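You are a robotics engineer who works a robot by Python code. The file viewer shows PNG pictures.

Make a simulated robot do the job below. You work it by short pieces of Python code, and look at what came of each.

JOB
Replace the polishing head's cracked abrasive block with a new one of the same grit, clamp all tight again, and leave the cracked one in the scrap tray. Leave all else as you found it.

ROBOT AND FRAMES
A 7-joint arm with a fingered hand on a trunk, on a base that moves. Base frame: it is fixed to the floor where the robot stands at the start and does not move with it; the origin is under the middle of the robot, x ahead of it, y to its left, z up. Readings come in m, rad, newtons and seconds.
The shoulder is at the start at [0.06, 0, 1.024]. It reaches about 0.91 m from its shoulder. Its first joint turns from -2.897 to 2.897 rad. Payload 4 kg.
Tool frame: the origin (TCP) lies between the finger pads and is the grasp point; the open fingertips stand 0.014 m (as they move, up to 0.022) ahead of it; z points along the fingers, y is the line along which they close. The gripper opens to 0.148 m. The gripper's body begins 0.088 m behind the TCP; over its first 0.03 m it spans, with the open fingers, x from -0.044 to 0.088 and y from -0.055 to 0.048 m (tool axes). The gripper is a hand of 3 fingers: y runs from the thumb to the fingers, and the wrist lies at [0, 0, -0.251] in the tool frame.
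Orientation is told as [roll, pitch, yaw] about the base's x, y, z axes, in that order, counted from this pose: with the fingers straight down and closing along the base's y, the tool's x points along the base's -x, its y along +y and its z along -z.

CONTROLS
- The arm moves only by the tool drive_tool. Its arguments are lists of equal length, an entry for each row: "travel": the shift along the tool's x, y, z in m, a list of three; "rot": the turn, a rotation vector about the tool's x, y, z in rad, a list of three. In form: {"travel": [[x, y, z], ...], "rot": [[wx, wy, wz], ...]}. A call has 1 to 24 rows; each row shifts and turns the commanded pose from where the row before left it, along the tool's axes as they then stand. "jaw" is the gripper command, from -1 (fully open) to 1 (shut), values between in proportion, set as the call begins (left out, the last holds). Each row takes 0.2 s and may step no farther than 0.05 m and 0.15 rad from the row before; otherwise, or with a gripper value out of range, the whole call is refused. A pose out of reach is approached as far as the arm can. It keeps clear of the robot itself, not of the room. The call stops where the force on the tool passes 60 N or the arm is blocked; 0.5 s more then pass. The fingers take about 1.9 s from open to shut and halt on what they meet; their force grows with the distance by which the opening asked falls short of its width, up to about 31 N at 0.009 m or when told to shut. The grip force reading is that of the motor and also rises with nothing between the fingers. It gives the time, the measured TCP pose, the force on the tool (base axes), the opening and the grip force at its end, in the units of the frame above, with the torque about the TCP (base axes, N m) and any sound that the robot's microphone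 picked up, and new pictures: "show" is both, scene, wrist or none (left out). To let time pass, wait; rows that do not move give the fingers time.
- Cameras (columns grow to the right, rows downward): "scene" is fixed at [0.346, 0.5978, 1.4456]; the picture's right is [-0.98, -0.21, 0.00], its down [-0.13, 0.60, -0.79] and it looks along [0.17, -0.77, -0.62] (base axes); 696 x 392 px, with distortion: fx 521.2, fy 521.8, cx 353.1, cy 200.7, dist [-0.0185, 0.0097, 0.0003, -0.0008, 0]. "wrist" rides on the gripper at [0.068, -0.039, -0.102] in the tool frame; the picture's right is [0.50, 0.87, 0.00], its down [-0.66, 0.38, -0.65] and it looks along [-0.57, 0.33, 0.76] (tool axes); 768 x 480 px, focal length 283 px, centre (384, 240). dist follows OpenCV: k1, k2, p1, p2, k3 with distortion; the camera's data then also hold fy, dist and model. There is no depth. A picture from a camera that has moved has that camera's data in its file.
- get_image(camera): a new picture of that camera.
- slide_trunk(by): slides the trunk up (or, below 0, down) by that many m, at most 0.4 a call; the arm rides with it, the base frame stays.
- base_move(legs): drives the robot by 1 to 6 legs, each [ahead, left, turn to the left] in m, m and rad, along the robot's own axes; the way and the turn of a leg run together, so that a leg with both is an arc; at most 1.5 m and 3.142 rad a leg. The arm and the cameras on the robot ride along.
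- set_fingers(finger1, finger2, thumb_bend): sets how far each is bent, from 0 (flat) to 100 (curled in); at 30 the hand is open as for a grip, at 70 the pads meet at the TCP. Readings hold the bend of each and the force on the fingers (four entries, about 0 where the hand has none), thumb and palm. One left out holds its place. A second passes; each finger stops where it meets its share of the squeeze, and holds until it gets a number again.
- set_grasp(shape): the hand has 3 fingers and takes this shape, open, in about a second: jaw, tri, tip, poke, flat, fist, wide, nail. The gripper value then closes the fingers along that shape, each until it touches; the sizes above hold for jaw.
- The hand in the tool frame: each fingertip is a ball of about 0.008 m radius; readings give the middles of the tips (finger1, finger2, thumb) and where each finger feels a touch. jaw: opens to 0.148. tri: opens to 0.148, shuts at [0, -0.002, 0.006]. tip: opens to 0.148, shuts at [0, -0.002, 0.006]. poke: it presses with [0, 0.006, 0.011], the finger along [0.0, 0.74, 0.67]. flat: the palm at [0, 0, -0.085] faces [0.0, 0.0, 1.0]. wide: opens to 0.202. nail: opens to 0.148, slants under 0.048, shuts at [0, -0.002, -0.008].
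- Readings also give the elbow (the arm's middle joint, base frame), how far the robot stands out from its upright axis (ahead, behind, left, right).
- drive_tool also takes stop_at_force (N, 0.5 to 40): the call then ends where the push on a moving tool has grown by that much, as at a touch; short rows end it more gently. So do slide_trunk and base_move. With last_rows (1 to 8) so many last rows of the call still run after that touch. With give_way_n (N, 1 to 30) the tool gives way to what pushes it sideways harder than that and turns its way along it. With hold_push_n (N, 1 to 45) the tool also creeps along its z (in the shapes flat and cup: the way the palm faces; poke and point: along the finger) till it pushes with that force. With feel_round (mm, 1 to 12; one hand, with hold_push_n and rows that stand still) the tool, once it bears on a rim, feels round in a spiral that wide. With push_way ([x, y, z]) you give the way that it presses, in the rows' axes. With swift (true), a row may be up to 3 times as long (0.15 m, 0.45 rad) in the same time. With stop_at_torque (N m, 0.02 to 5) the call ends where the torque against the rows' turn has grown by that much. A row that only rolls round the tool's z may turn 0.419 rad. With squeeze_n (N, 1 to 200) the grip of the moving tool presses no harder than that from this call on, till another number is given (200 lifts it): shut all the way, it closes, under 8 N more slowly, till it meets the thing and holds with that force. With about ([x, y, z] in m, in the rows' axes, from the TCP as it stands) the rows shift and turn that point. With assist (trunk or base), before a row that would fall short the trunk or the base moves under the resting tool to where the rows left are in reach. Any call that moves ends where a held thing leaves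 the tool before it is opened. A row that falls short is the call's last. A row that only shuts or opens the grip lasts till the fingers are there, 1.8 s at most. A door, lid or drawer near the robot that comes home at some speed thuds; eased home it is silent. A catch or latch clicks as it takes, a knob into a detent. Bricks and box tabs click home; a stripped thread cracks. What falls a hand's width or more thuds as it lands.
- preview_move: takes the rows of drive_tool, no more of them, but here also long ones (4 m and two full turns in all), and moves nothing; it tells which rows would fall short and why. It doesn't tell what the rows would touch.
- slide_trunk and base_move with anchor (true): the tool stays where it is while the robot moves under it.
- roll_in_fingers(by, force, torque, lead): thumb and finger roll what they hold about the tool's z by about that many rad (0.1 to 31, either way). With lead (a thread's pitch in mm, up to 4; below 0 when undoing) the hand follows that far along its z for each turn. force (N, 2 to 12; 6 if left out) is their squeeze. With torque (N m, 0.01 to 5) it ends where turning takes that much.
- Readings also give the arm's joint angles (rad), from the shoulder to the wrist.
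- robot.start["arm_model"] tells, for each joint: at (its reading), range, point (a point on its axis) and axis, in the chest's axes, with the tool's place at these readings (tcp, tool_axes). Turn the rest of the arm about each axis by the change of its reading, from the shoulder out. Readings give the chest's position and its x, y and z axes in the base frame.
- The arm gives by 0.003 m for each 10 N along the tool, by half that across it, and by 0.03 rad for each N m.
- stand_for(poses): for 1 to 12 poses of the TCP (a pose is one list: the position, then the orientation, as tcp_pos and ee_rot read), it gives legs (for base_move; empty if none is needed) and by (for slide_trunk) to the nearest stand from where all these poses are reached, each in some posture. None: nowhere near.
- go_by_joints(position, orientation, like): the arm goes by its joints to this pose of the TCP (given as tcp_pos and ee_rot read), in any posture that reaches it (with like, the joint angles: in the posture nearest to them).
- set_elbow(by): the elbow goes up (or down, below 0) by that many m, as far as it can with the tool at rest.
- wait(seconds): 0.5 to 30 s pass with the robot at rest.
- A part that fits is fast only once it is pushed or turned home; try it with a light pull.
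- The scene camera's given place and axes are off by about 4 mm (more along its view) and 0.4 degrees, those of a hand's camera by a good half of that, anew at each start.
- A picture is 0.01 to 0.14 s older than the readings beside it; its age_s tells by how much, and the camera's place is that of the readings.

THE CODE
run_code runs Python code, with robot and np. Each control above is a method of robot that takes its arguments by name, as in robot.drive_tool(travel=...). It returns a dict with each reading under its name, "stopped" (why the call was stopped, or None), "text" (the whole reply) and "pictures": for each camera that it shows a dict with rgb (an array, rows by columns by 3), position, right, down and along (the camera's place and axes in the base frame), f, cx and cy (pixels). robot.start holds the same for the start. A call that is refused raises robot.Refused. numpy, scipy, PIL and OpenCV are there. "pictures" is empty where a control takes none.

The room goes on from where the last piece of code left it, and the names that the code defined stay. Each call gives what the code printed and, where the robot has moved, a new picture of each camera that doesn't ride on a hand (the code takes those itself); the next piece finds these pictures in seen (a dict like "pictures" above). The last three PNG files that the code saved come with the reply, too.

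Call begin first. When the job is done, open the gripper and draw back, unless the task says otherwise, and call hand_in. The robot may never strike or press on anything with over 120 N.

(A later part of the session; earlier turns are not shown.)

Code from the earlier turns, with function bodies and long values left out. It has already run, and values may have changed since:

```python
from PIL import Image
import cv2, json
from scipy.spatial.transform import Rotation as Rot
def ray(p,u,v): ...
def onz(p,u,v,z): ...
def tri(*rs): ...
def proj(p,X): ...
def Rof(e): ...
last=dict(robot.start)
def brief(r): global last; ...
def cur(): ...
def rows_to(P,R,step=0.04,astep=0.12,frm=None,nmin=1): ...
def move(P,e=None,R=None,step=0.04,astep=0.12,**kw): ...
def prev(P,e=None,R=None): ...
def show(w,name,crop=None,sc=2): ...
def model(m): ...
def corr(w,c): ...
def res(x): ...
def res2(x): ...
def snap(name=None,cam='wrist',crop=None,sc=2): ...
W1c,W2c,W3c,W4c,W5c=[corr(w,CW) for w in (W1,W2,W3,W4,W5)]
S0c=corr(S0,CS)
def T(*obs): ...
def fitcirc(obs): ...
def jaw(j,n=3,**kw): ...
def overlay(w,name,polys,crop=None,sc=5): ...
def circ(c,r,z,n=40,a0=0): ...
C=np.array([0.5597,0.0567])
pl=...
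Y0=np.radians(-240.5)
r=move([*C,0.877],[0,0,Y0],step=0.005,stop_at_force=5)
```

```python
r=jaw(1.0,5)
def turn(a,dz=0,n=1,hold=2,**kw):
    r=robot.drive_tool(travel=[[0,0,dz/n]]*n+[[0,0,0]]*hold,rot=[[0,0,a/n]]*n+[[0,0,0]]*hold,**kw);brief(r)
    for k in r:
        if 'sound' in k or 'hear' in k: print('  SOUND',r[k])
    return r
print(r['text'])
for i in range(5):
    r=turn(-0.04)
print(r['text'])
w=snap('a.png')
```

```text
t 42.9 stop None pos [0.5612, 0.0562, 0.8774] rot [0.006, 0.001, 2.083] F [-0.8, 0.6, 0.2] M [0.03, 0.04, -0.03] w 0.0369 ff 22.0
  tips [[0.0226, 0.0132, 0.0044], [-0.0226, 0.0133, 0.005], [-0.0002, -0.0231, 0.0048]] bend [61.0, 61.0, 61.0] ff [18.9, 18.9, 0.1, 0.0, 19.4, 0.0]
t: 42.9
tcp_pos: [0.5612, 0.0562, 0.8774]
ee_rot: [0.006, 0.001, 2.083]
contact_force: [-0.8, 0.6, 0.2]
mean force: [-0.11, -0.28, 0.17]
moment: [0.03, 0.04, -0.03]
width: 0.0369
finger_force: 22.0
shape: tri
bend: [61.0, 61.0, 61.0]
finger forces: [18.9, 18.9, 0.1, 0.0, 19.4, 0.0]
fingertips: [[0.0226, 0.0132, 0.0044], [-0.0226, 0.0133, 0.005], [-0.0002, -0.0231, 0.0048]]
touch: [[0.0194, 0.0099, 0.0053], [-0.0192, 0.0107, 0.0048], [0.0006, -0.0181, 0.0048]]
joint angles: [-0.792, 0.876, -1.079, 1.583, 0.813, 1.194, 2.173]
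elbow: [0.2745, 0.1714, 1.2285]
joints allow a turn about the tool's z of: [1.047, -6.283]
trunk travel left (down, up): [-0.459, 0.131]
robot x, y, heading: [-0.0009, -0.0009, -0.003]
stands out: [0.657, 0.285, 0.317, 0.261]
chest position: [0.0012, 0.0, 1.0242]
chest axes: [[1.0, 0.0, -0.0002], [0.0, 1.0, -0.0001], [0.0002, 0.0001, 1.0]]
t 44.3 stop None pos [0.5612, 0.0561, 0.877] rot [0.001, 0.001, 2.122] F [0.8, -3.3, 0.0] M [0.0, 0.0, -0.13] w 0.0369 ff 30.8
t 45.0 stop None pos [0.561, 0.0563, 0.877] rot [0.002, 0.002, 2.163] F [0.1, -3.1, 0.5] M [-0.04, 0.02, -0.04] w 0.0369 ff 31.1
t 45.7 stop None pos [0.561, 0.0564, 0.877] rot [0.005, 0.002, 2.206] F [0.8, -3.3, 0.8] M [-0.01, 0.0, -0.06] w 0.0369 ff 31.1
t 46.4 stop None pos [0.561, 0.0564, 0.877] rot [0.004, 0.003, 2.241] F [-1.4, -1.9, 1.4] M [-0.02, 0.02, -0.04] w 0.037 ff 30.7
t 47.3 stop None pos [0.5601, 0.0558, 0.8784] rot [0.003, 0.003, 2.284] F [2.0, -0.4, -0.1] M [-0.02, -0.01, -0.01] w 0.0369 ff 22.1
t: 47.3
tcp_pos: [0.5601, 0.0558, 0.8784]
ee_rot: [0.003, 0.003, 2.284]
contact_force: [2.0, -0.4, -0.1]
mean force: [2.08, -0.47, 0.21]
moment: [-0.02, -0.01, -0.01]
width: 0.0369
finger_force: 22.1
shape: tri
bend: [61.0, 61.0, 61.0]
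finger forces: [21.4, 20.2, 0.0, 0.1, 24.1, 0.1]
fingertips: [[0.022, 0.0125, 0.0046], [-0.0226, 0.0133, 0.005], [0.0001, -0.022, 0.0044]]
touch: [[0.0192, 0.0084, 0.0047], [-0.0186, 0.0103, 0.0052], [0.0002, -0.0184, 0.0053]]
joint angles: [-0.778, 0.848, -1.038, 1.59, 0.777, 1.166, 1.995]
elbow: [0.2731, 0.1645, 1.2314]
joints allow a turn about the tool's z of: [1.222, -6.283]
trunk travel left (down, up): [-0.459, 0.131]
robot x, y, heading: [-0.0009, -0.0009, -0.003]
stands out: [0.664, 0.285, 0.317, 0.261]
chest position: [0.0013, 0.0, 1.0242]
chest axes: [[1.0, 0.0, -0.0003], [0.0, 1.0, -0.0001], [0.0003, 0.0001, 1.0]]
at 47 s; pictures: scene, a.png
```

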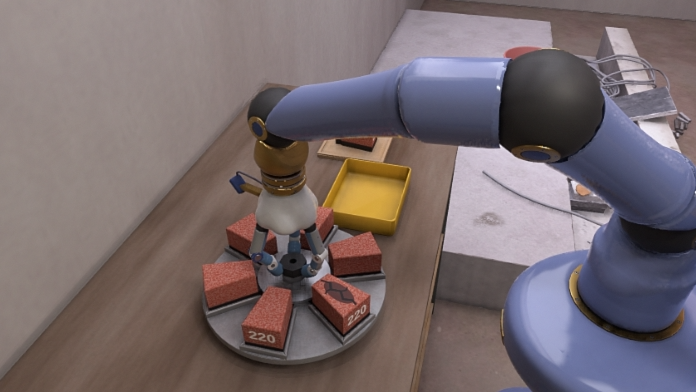

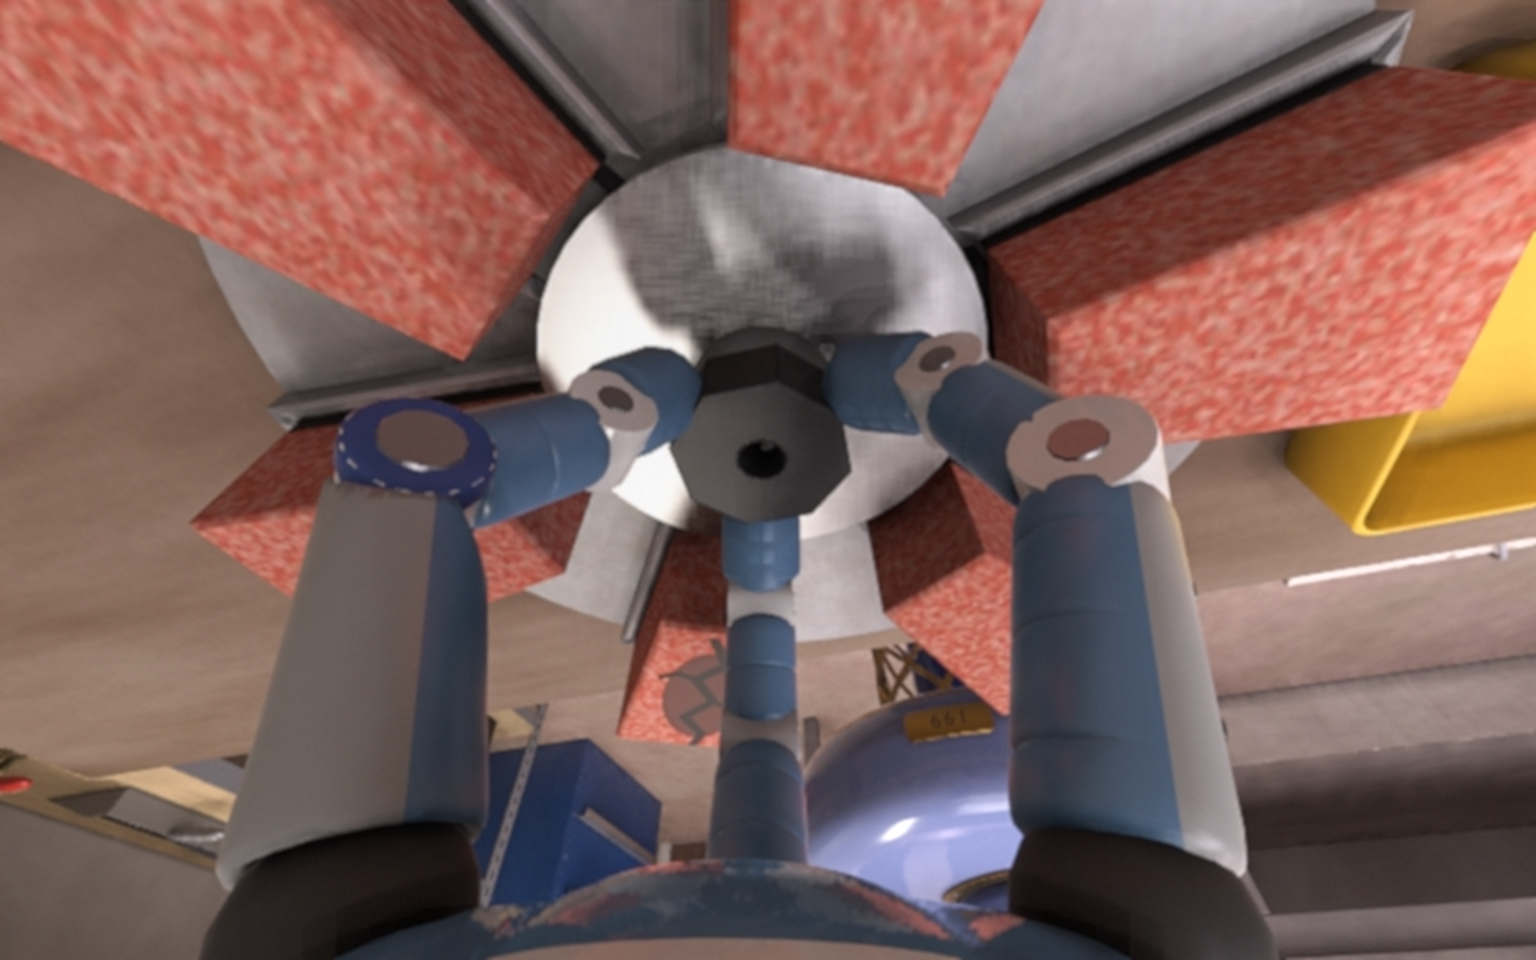

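```python
undone=0.2
for i in range(9):
    r=turn(-0.5,dz=-0.00012,n=4,hold=3,stop_at_torque=0.6);undone+=0.5
    print('   mean',r.get('mean force'),r['fingertips'])
    if r['stopped'] or abs(r['mean force'][2])>12 or np.hypot(*r['mean force'][:2])>15: break
print(undone)
w=snap('a.png')
```

```text
t 49.0 stop None pos [0.5601, 0.056, 0.8787] rot [-0.001, 0.002, 2.778] F [-1.5, -0.6, -0.7] M [0.0, 0.01, -0.03] w 0.0368 ff 21.7
   mean [-0.33, -0.33, 0.07] [[0.022, 0.0125, 0.0046], [-0.0225, 0.0131, 0.0047], [0.0001, -0.022, 0.0044]]
t 50.7 stop None pos [0.5603, 0.0569, 0.8775] rot [0.001, -0.001, -3.003] F [0.1, 0.2, -0.6] M [-0.03, 0.0, -0.02] w 0.0368 ff 21.9
   mean [-1.3, 0.03, 0.24] [[0.022, 0.0125, 0.0046], [-0.0225, 0.0131, 0.0047], [0.0001, -0.022, 0.0044]]
t 52.6 stop None pos [0.5601, 0.0572, 0.8774] rot [0.001, -0.004, -2.496] F [-0.5, 1.4, 0.3] M [-0.03, 0.0, -0.05] w 0.0374 ff 21.8
   mean [-1.13, -0.2, 0.04] [[0.0225, 0.0107, 0.0051], [-0.0226, 0.0122, 0.0048], [0.0001, -0.022, 0.0044]]
t 54.3 stop None pos [0.5598, 0.0572, 0.8774] rot [0.003, -0.002, -2.001] F [-1.0, 3.0, -0.7] M [0.01, 0.01, -0.01] w 0.0374 ff 31.1
   mean [-1.12, 2.21, 0.23] [[0.0222, 0.01, 0.0038], [-0.0226, 0.0122, 0.0048], [0.0001, -0.022, 0.0044]]
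t 55.8 stop None pos [0.5589, 0.0573, 0.8782] rot [0.002, -0.001, -1.502] F [-4.7, 1.7, 0.5] M [-0.01, 0.03, 0.0] w 0.0376 ff 31.4
   mean [-4.94, 1.75, 0.69] [[0.0222, 0.01, 0.0038], [-0.0226, 0.0122, 0.0048], [0.0006, -0.024, 0.0053]]
t 57.3 stop None pos [0.5585, 0.057, 0.8784] rot [-0.004, -0.002, -0.997] F [-5.8, 0.8, 1.0] M [0.02, -0.02, -0.01] w 0.0377 ff 30.8
   mean [-6.26, 0.34, -0.01] [[0.0222, 0.01, 0.0038], [-0.0226, 0.0122, 0.0048], [0.0006, -0.024, 0.0053]]
t 58.8 stop None pos [0.5589, 0.0569, 0.8784] rot [-0.003, 0.0, -0.498] F [-7.4, -1.6, 0.2] M [0.0, -0.03, -0.03] w 0.0378 ff 30.9
   mean [-6.61, -1.2, 1.54] [[0.0222, 0.01, 0.0038], [-0.0226, 0.0122, 0.0048], [-0.0002, -0.0229, 0.0044]]
t 60.3 stop None pos [0.5582, 0.0557, 0.8791] rot [-0.001, 0.0, 0.002] F [-6.0, -3.2, 0.6] M [0.01, -0.03, -0.05] w 0.0378 ff 31.1
   mean [-5.94, -2.74, 0.22] [[0.0222, 0.01, 0.0038], [-0.0226, 0.0122, 0.0048], [0.0002, -0.0232, 0.0038]]
t 61.8 stop None pos [0.5593, 0.0562, 0.879] rot [0.0, 0.0, 0.503] F [-4.4, -5.6, 0.3] M [0.03, 0.06, -0.05] w 0.0379 ff 30.5
   mean [-4.9, -4.92, 0.79] [[0.0212, 0.0103, 0.004], [-0.0226, 0.0122, 0.0048], [0.0002, -0.0232, 0.0038]]
4.7
at 62 s; pictures: scene, a.png
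```

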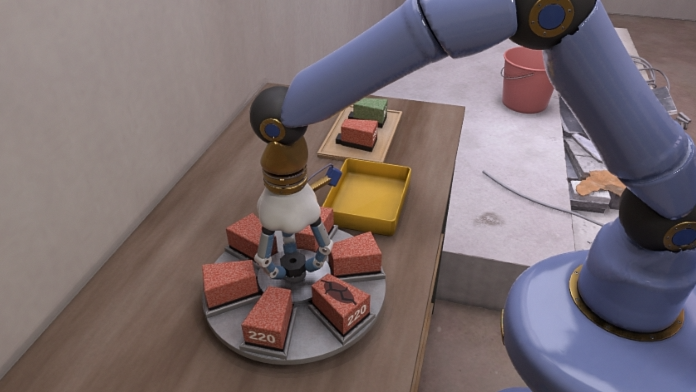

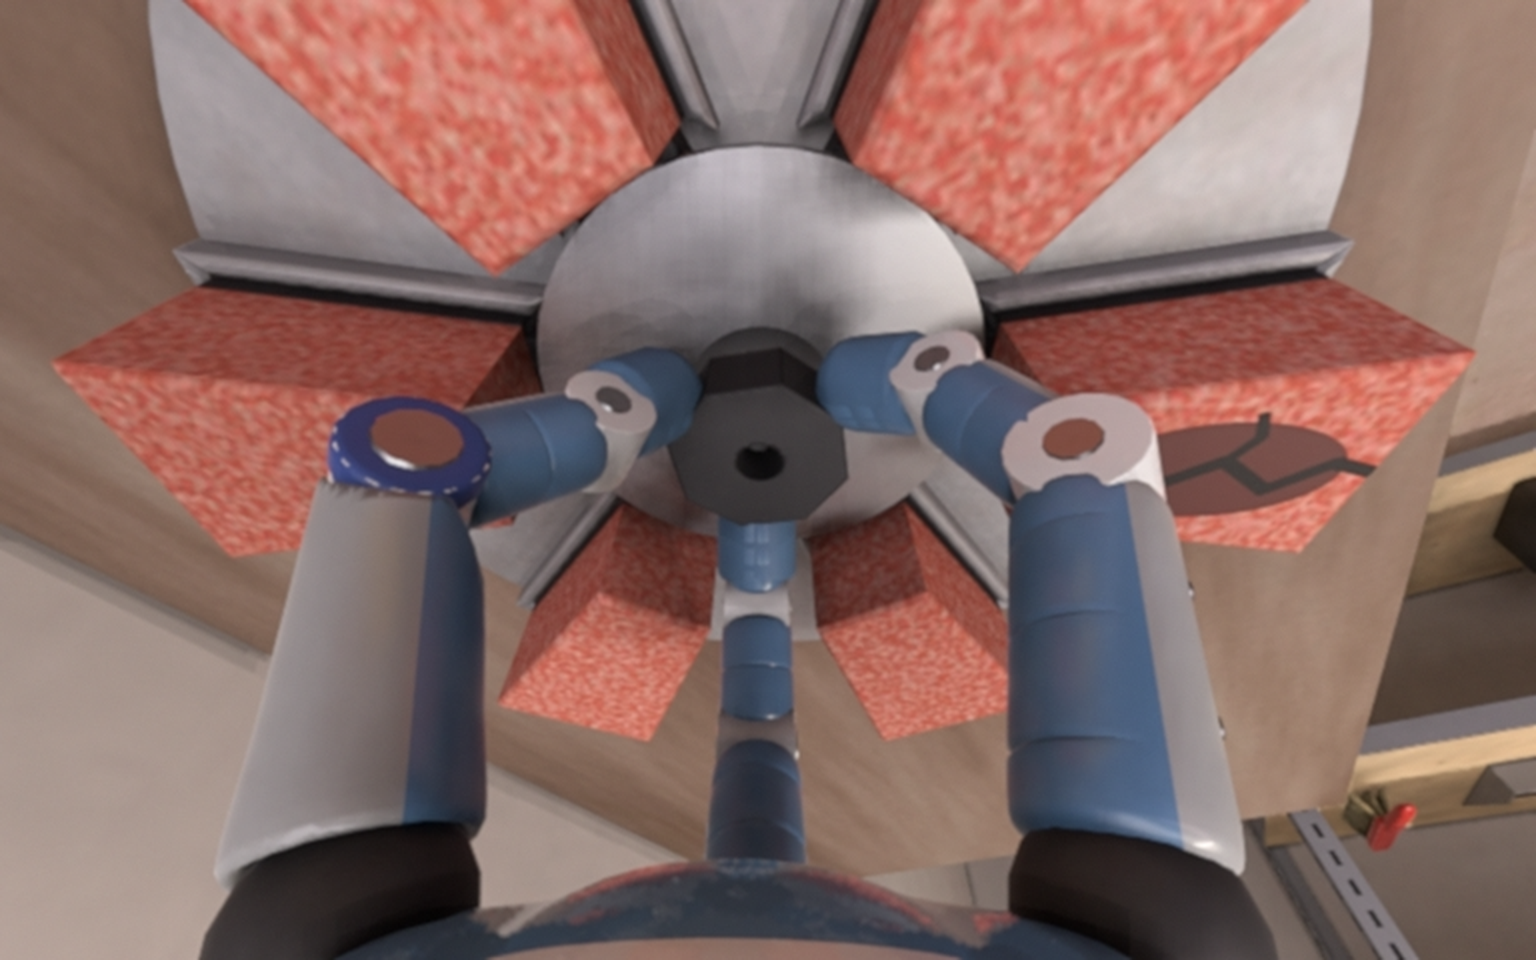

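```python
def quiet(r):
    global last
    last=r
    if r['stopped']: print('STOP',r['stopped'])
    for k in r:
        if 'sound' in k or 'hear' in k: print('  SOUND',r[k])
    return r
def dt(tr,ro=None,**kw):
    if ro is None: ro=[[0,0,0]]*len(tr)
    return quiet(robot.drive_tool(travel=[list(map(float,t)) for t in tr],rot=[list(map(float,t)) for t in ro],**kw))
Z=[0,0,0]
def trim(P,yaw,g=0.7):
    p0,Ra=cur();rv=Rot.from_matrix(Ra.T@Rof([0,0,yaw])).as_rotvec()
    return dt([g*Ra.T@(np.array(P)-p0),Z,Z],[g*rv,Z,Z])
def stroke(zk,dz):
    global undone
    dt([Z]*2,jaw=0.28)
    r=dt([Z]*12+[Z],[[0,0,4.712/12]]*12+[Z])
    if r['stopped']: return r
    r=trim([*C,zk],Y0)
    r=dt([Z]*4,jaw=1.0,squeeze_n=15)
    print('grip',r['tcp_pos'],r['ee_rot'],r['width'],r.get('mean force'))
    for h in range(2):
        r=dt([[0,0,-dz/16]]*8+[Z]*3,[[0,0,-4.712/16]]*8+[Z]*3,stop_at_torque=0.5)
        print('   ',r['t'],r['tcp_pos'],r['ee_rot'],r['width'],r.get('mean force'),r['moment'])
        if r['stopped']: return r
        undone+=4.712/2
    return r
r=stroke(0.8785,0.0014)
if not r['stopped']: r=stroke(0.880,0.0014)
print(undone)
w=snap('a.png')
s=snap('b.png','scene',(250,225,340,315),10)
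```

```text
grip [0.5594, 0.0577, 0.8786] [-0.002, 0.0, 2.079] 0.0377 [-0.33, -0.46, 0.01]
    72.2 [0.56, 0.0566, 0.8786] [0.004, -0.002, -1.849] 0.0377 [-0.64, -0.23, -0.19] [0.01, 0.01, -0.05]
    74.5 [0.5591, 0.0567, 0.8783] [-0.006, 0.002, 0.514] 0.0374 [-0.18, -2.07, -1.46] [-0.05, -0.06, -0.01]
grip [0.5591, 0.056, 0.878] [0.003, 0.002, 2.087] 0.0358 [0.28, -0.29, 0.15]
    83.4 [0.56, 0.056, 0.8792] [0.001, -0.001, -1.832] 0.0353 [3.08, 0.06, 0.08] [0.01, -0.07, -0.05]
    85.7 [0.5586, 0.0569, 0.8807] [-0.004, 0.002, 0.516] 0.0355 [-0.98, 0.42, -0.13] [0.05, -0.01, -0.04]
14.123999999999999
at 86 s; pictures: scene, a.png, b.png
```

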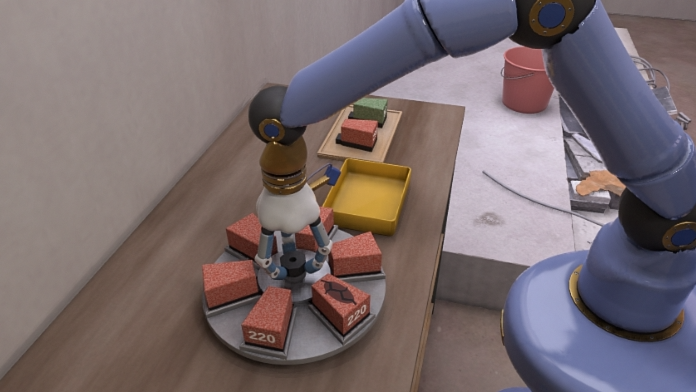

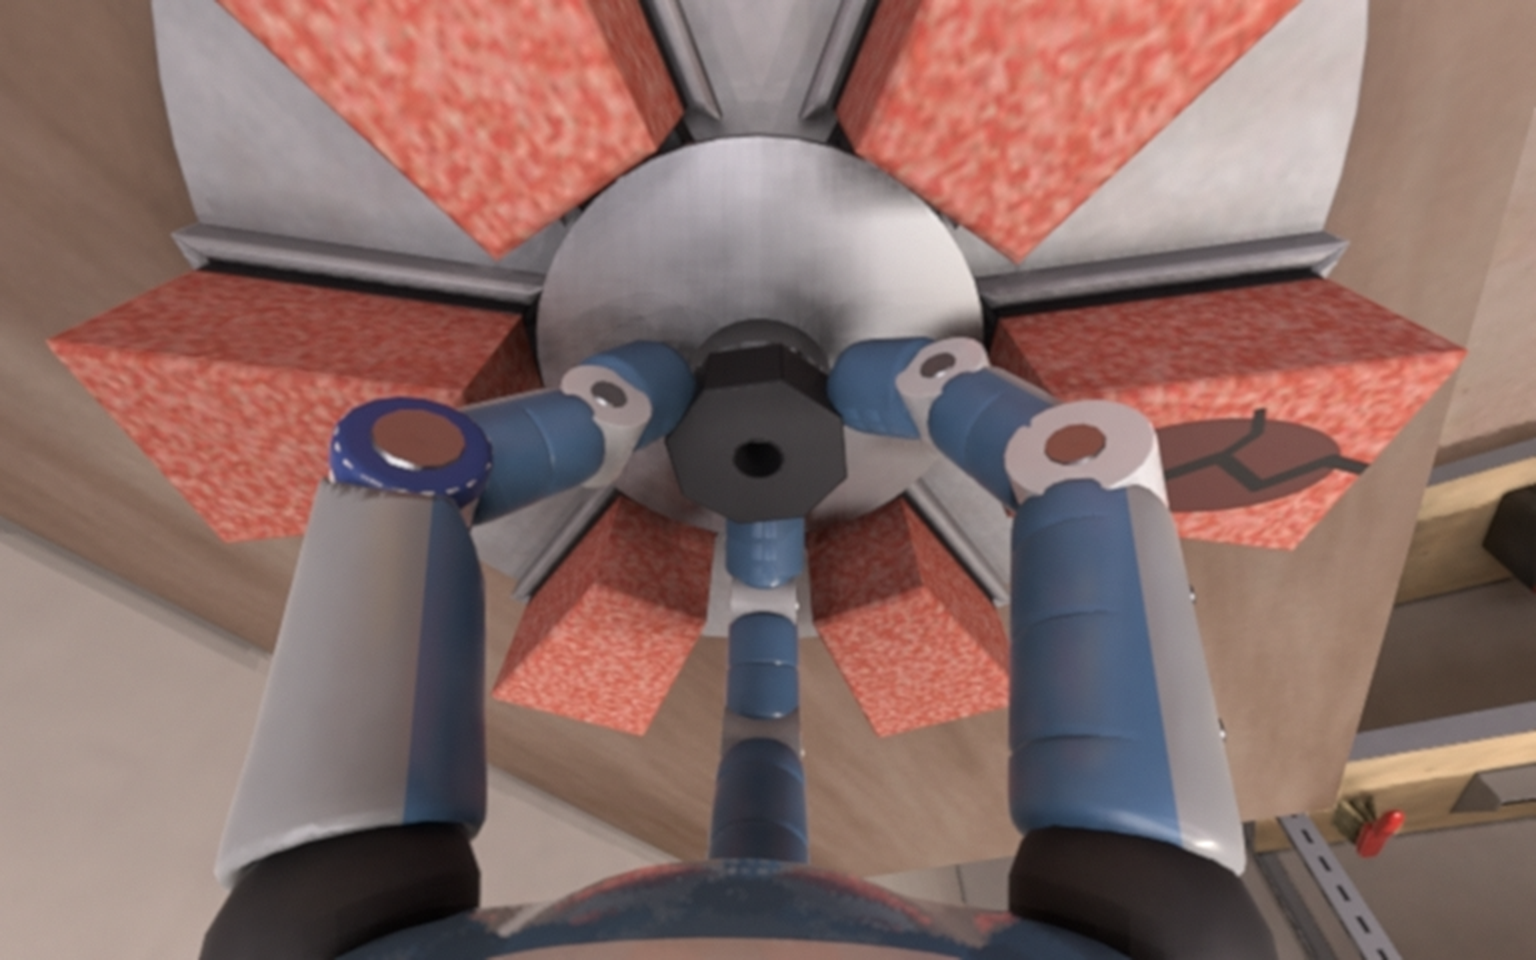

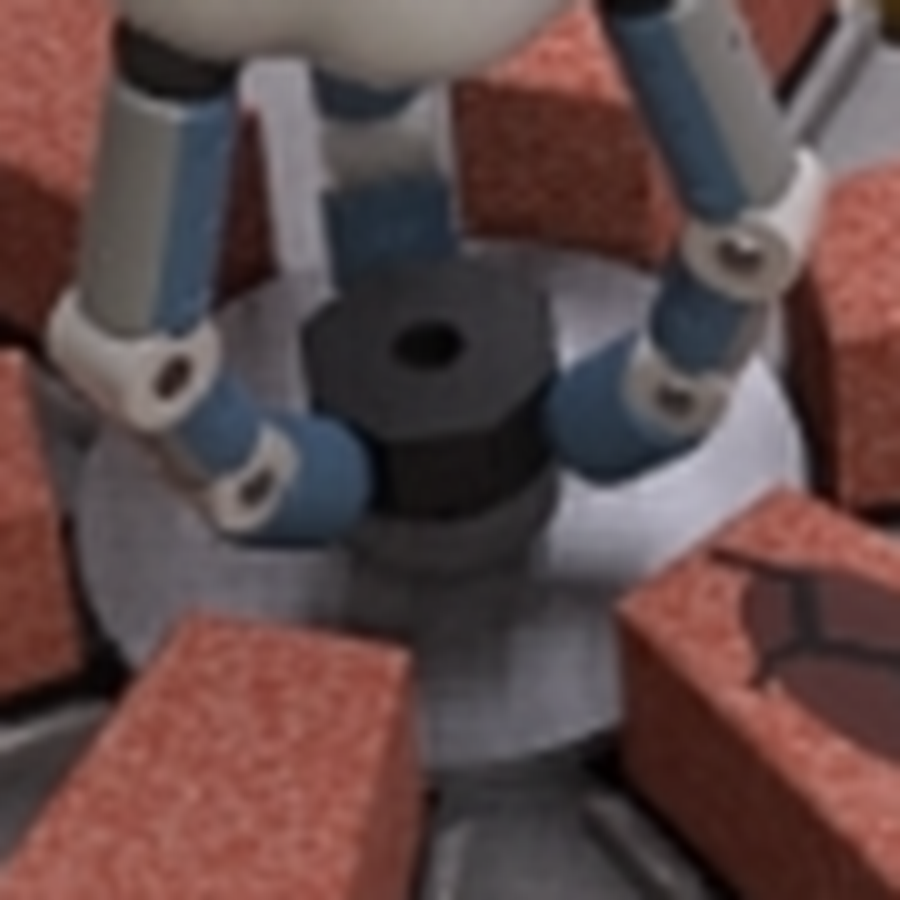

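```python
r=stroke(0.8815,0.0012)
if not r['stopped']: r=stroke(0.8825,0.0012)
print(undone)
w=snap('a.png')
s=snap(None,'scene')
overlay(s,'b.png',[],(250,225,340,315),10)
overlay(S0c,'c.png',[],(250,225,340,315),10)
```

```text
grip [0.5593, 0.0559, 0.8816] [-0.002, 0.0, 2.093] 0.0343 [0.44, -0.48, 0.16]
    94.9 [0.5592, 0.0555, 0.8811] [0.0, 0.0, -1.837] 0.0341 [-1.68, 1.95, 0.53] [0.02, 0.05, -0.01]
    97.2 [0.5589, 0.0553, 0.883] [-0.005, 0.006, 0.517] 0.0332 [-0.45, -2.71, -0.68] [0.02, -0.03, -0.05]
grip [0.5607, 0.0562, 0.882] [0.007, 0.003, 2.091] 0.0362 [0.03, -0.38, 0.13]
    106.4 [0.5583, 0.0578, 0.8832] [0.001, -0.004, -1.838] 0.035 [-1.53, 3.18, -1.1] [0.06, 0.01, -0.05]
    108.8 [0.5599, 0.0563, 0.8832] [-0.005, -0.004, 0.517] 0.035 [-2.63, -3.47, -1.63] [-0.01, 0.06, -0.01]
23.548000000000002
at 109 s; pictures: scene, a.png, b.png, c.png
```

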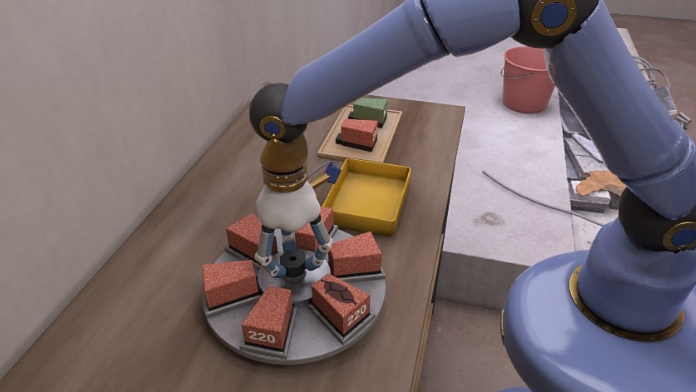

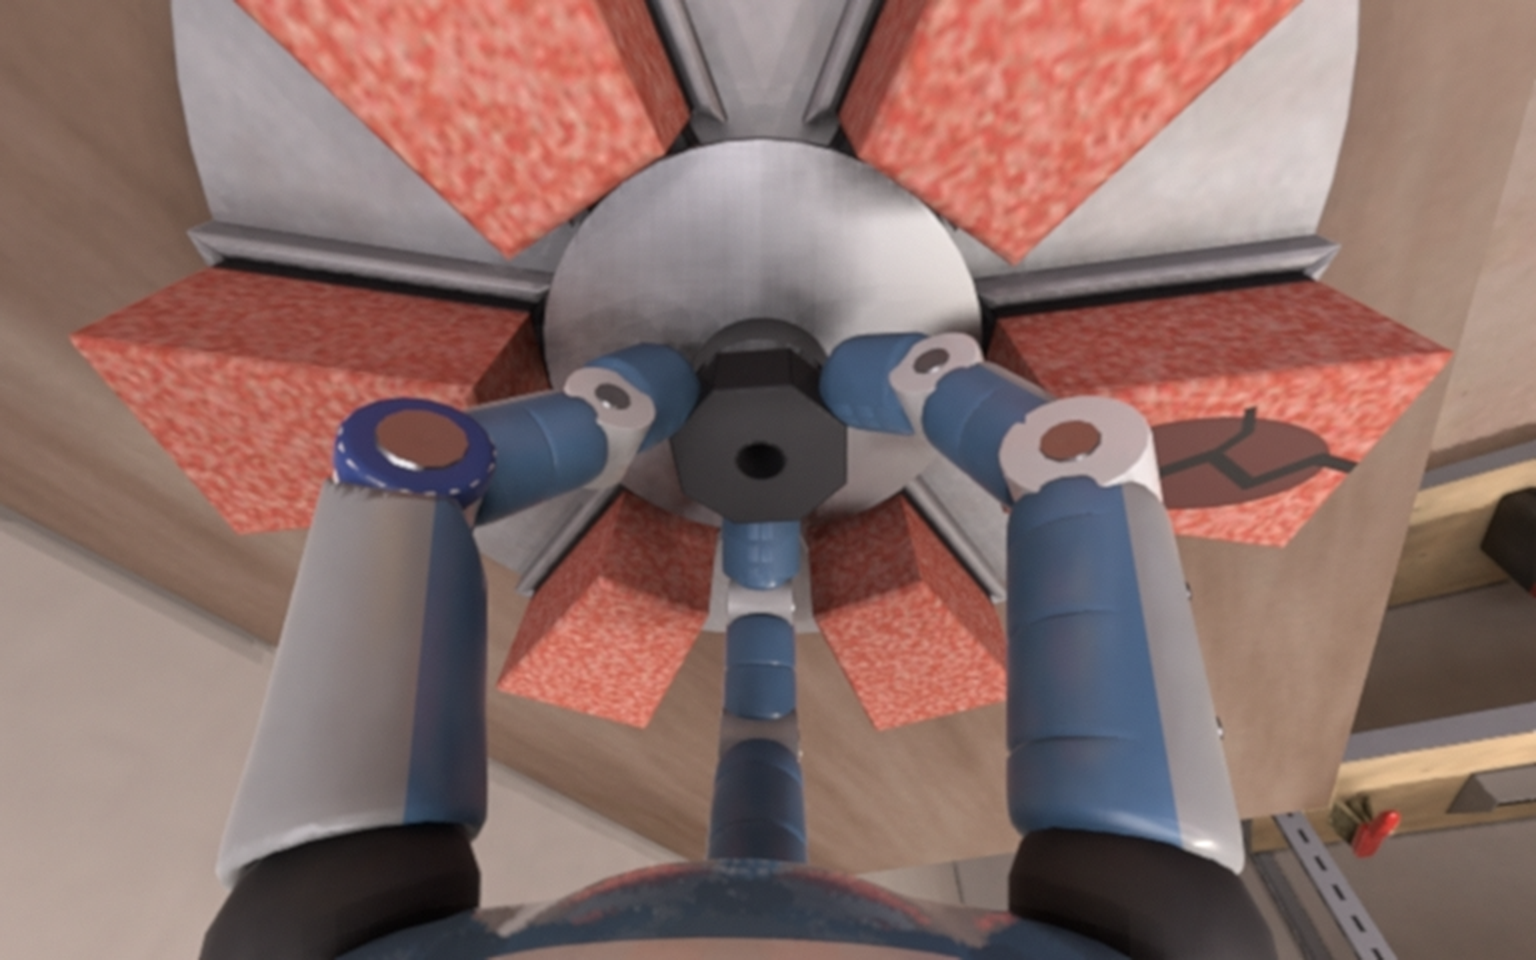

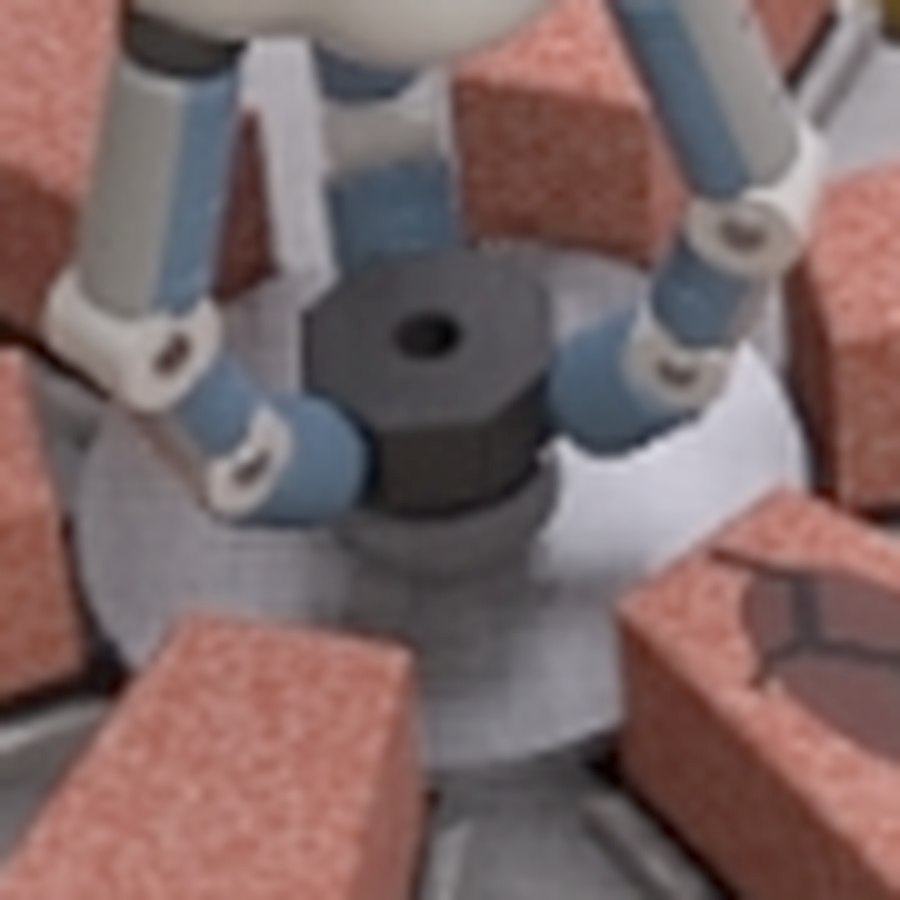

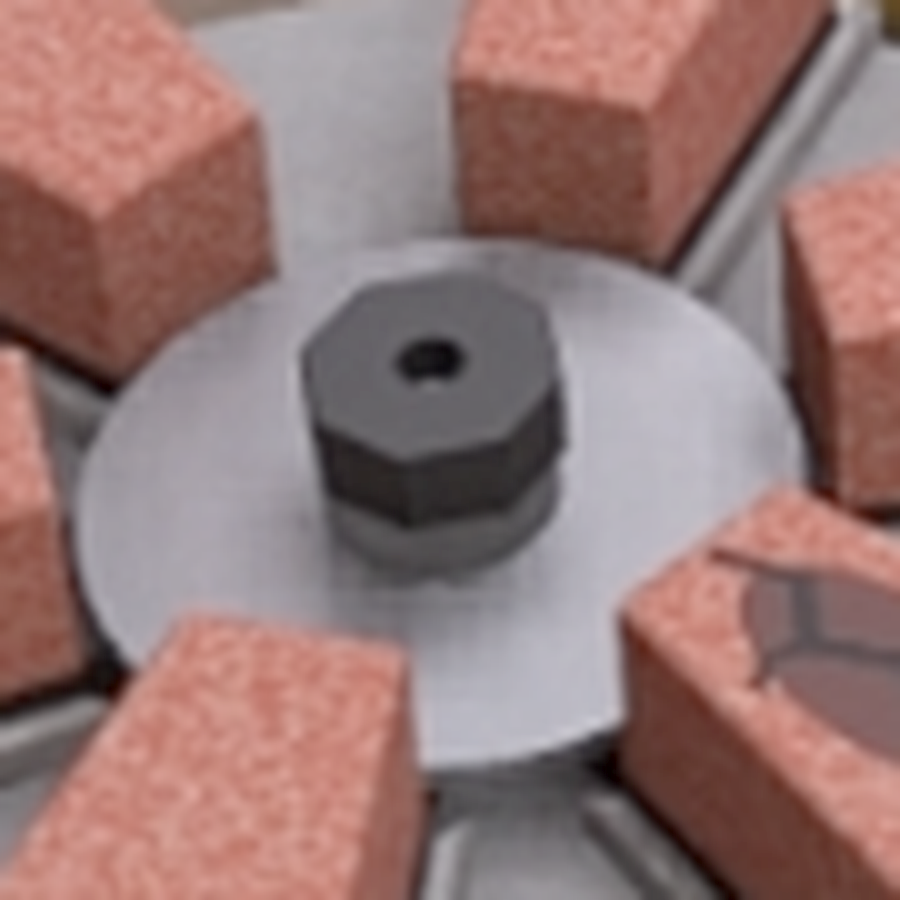

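```python
def pulltest(d=0.002):
    r0=dt([Z]*3)
    r=dt([[0,0,-d/2]]*2+[Z]*3)
    print('pull',r0['tcp_pos'],r0.get('mean force'),'->',r['tcp_pos'],r.get('mean force'))
    return r['mean force'][2]
fz=pulltest()
r=dt([[0,0,0.001]]*2+[Z]*3);print(r['tcp_pos'],r['mean force'])
overlay(W3c,'a.png',[(circ(C,0.005,z),c) for z,c in((0.8785,(0,255,0)),(0.8735,(255,255,0)),(0.8685,(0,255,255)))],(363,160,403,200),22)
overlay(W5c,'b.png',[(circ(C,0.005,z),c) for z,c in((0.8785,(0,255,0)),(0.8735,(255,255,0)),(0.8685,(0,255,255)))],(358,158,398,198),22)
```

```text
pull [0.5599, 0.0563, 0.8832] [-2.74, -4.8, -2.24] -> [0.5599, 0.0563, 0.8836] [-2.25, -4.37, -6.09]
[0.5599, 0.056, 0.8833] [-3.03, -3.33, -1.77]
at 112 s; pictures: scene, a.png, b.png
```

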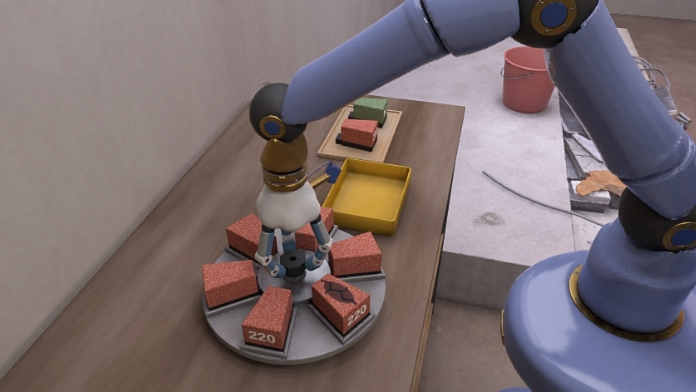

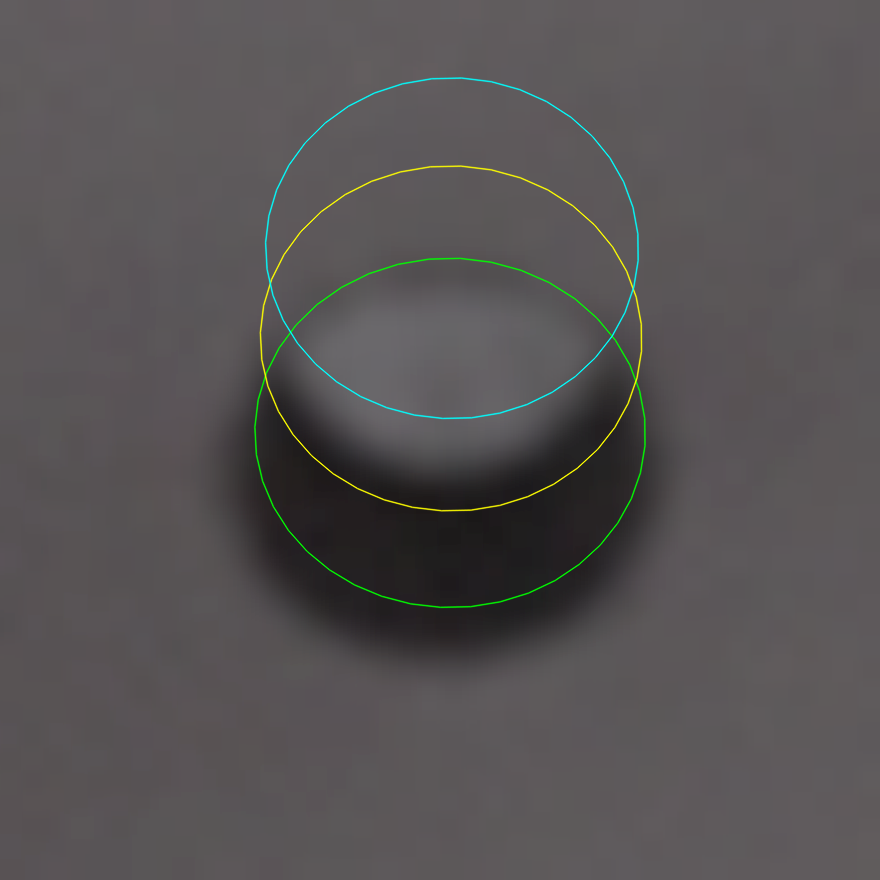

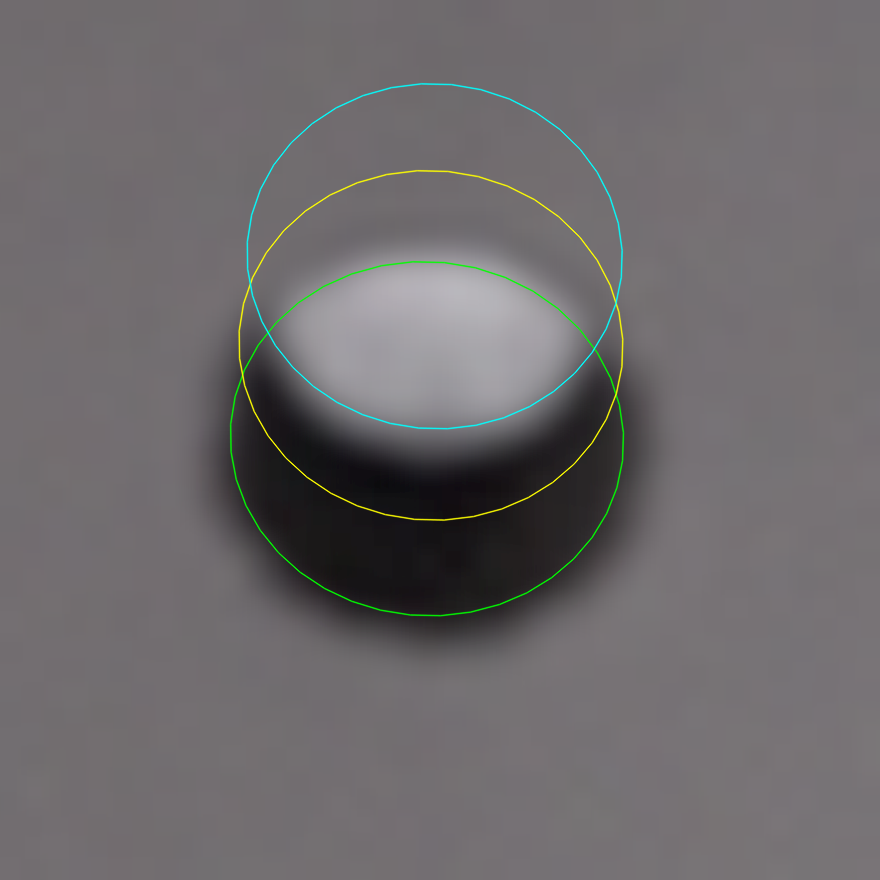

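```python
def regrip(zk,sq=20):
    dt([Z]*2,jaw=0.28)
    r=dt([Z]*12+[Z],[[0,0,4.712/12]]*12+[Z])
    r=trim([*C,zk],Y0)
    r=trim([*C,zk],Y0,0.5)
    r=dt([Z]*4,jaw=1.0,squeeze_n=sq)
    print('grip',r['tcp_pos'],r['ee_rot'],r['width'],r.get('mean force'))
regrip(0.8828)
fz=pulltest(0.0015)
for i in range(6):
    r=dt([[0,0,-0.0002/3]]*3+[Z]*3,[[0,0,-0.7853/3]]*3+[Z]*3,stop_at_torque=0.5);undone+=0.7853
    print('   ',round(undone,2),r['tcp_pos'],r['ee_rot'],r['width'],r.get('mean force'),r['moment'])
    if r['stopped']: break
fz=pulltest(0.001)
w=snap('a.png')
```

```text
grip [0.5595, 0.0546, 0.8828] [-0.001, 0.003, 2.087] 0.0356 [-0.13, -0.66, 0.14]
pull [0.5595, 0.0547, 0.8828] [-0.43, -1.5, -0.32] -> [0.56, 0.0566, 0.8833] [-0.11, -1.51, 0.1]
    24.33 [0.5605, 0.0577, 0.8834] [0.0, 0.001, 2.876] 0.0352 [3.22, 0.49, -2.95] [0.0, 0.02, -0.03]
    25.12 [0.5597, 0.058, 0.8833] [-0.002, 0.0, -2.619] 0.0351 [-0.37, 2.71, -3.02] [0.01, 0.01, -0.03]
    25.9 [0.5594, 0.0568, 0.8839] [0.003, 0.0, -1.833] 0.0352 [-1.8, 0.77, -0.2] [0.01, 0.04, 0.02]
    26.69 [0.5599, 0.0566, 0.8843] [0.004, -0.006, -1.05] 0.0356 [-0.44, 0.36, -0.6] [0.0, 0.04, 0.0]
    27.47 [0.5595, 0.0568, 0.8858] [0.002, -0.005, -0.265] 0.0352 [-0.32, -0.13, -0.26] [0.0, 0.0, -0.03]
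    28.26 [0.56, 0.057, 0.8861] [-0.001, 0.0, 0.518] 0.036 [0.14, -0.06, -0.51] [-0.02, 0.02, -0.01]
pull [0.56, 0.057, 0.8861] [-0.01, -0.06, -0.43] -> [0.5583, 0.0556, 0.8849] [-0.24, 0.02, -0.43]
at 133 s; pictures: scene, a.png
```

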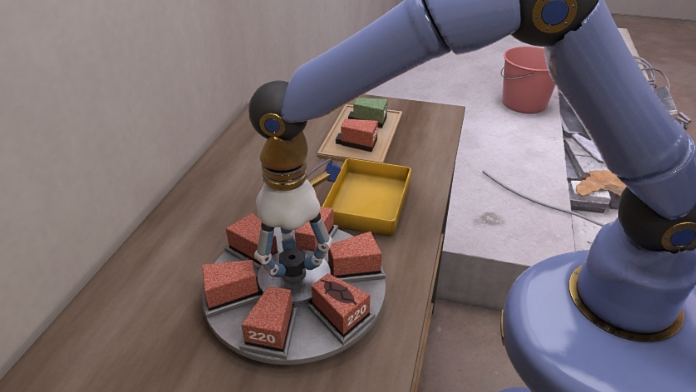

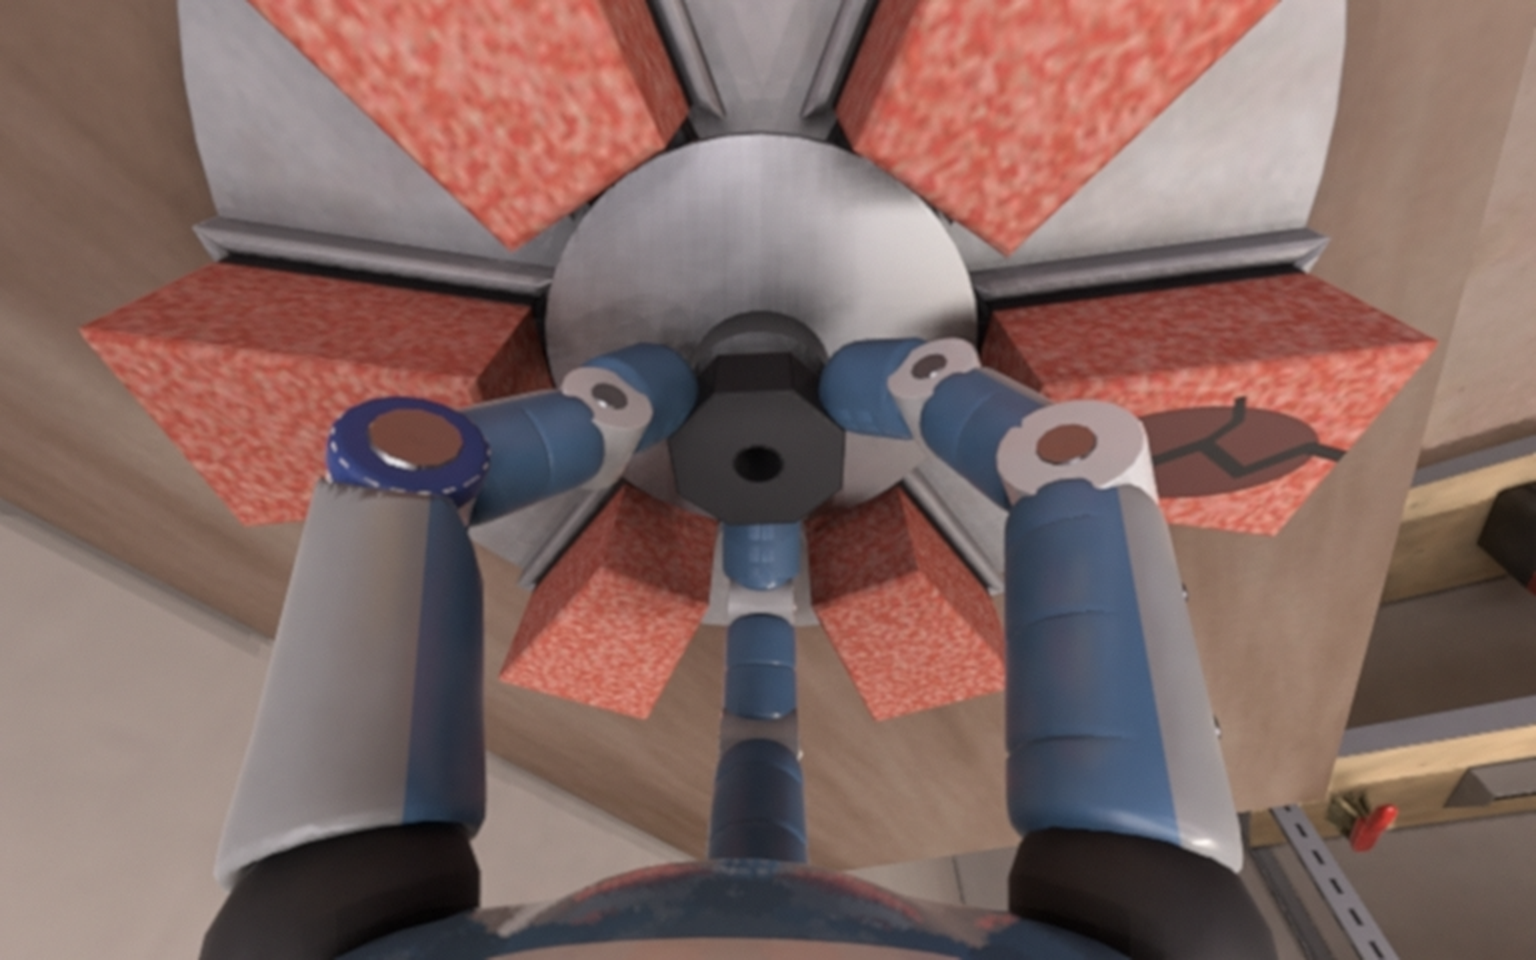

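```python
r=dt([[0,0,-0.002]]*5+[Z]*2,stop_at_force=5);brief(r)
if not r['stopped']:
    r=dt([[0,0,-0.008]]*5+[Z]*3,stop_at_force=5);brief(r);print(r.get('mean force'))
WN=snap('a.png')
s=snap(None,'scene');overlay(s,'b.png',[],(250,215,340,305),10)
```

```text
t 134.2 stop None pos [0.5598, 0.0571, 0.8971] rot [-0.001, 0.0, 0.516] F [0.4, -1.1, -0.1] M [0.0, -0.02, 0.0] w 0.0362 ff 13.9
t 136.6 stop None pos [0.5602, 0.0569, 0.9356] rot [-0.001, 0.0, 0.518] F [0.0, 0.3, -0.6] M [-0.03, 0.0, -0.03] w 0.0362 ff 14.2
[-0.13, -0.2, -0.13]
at 137 s; pictures: scene, a.png, b.png
```

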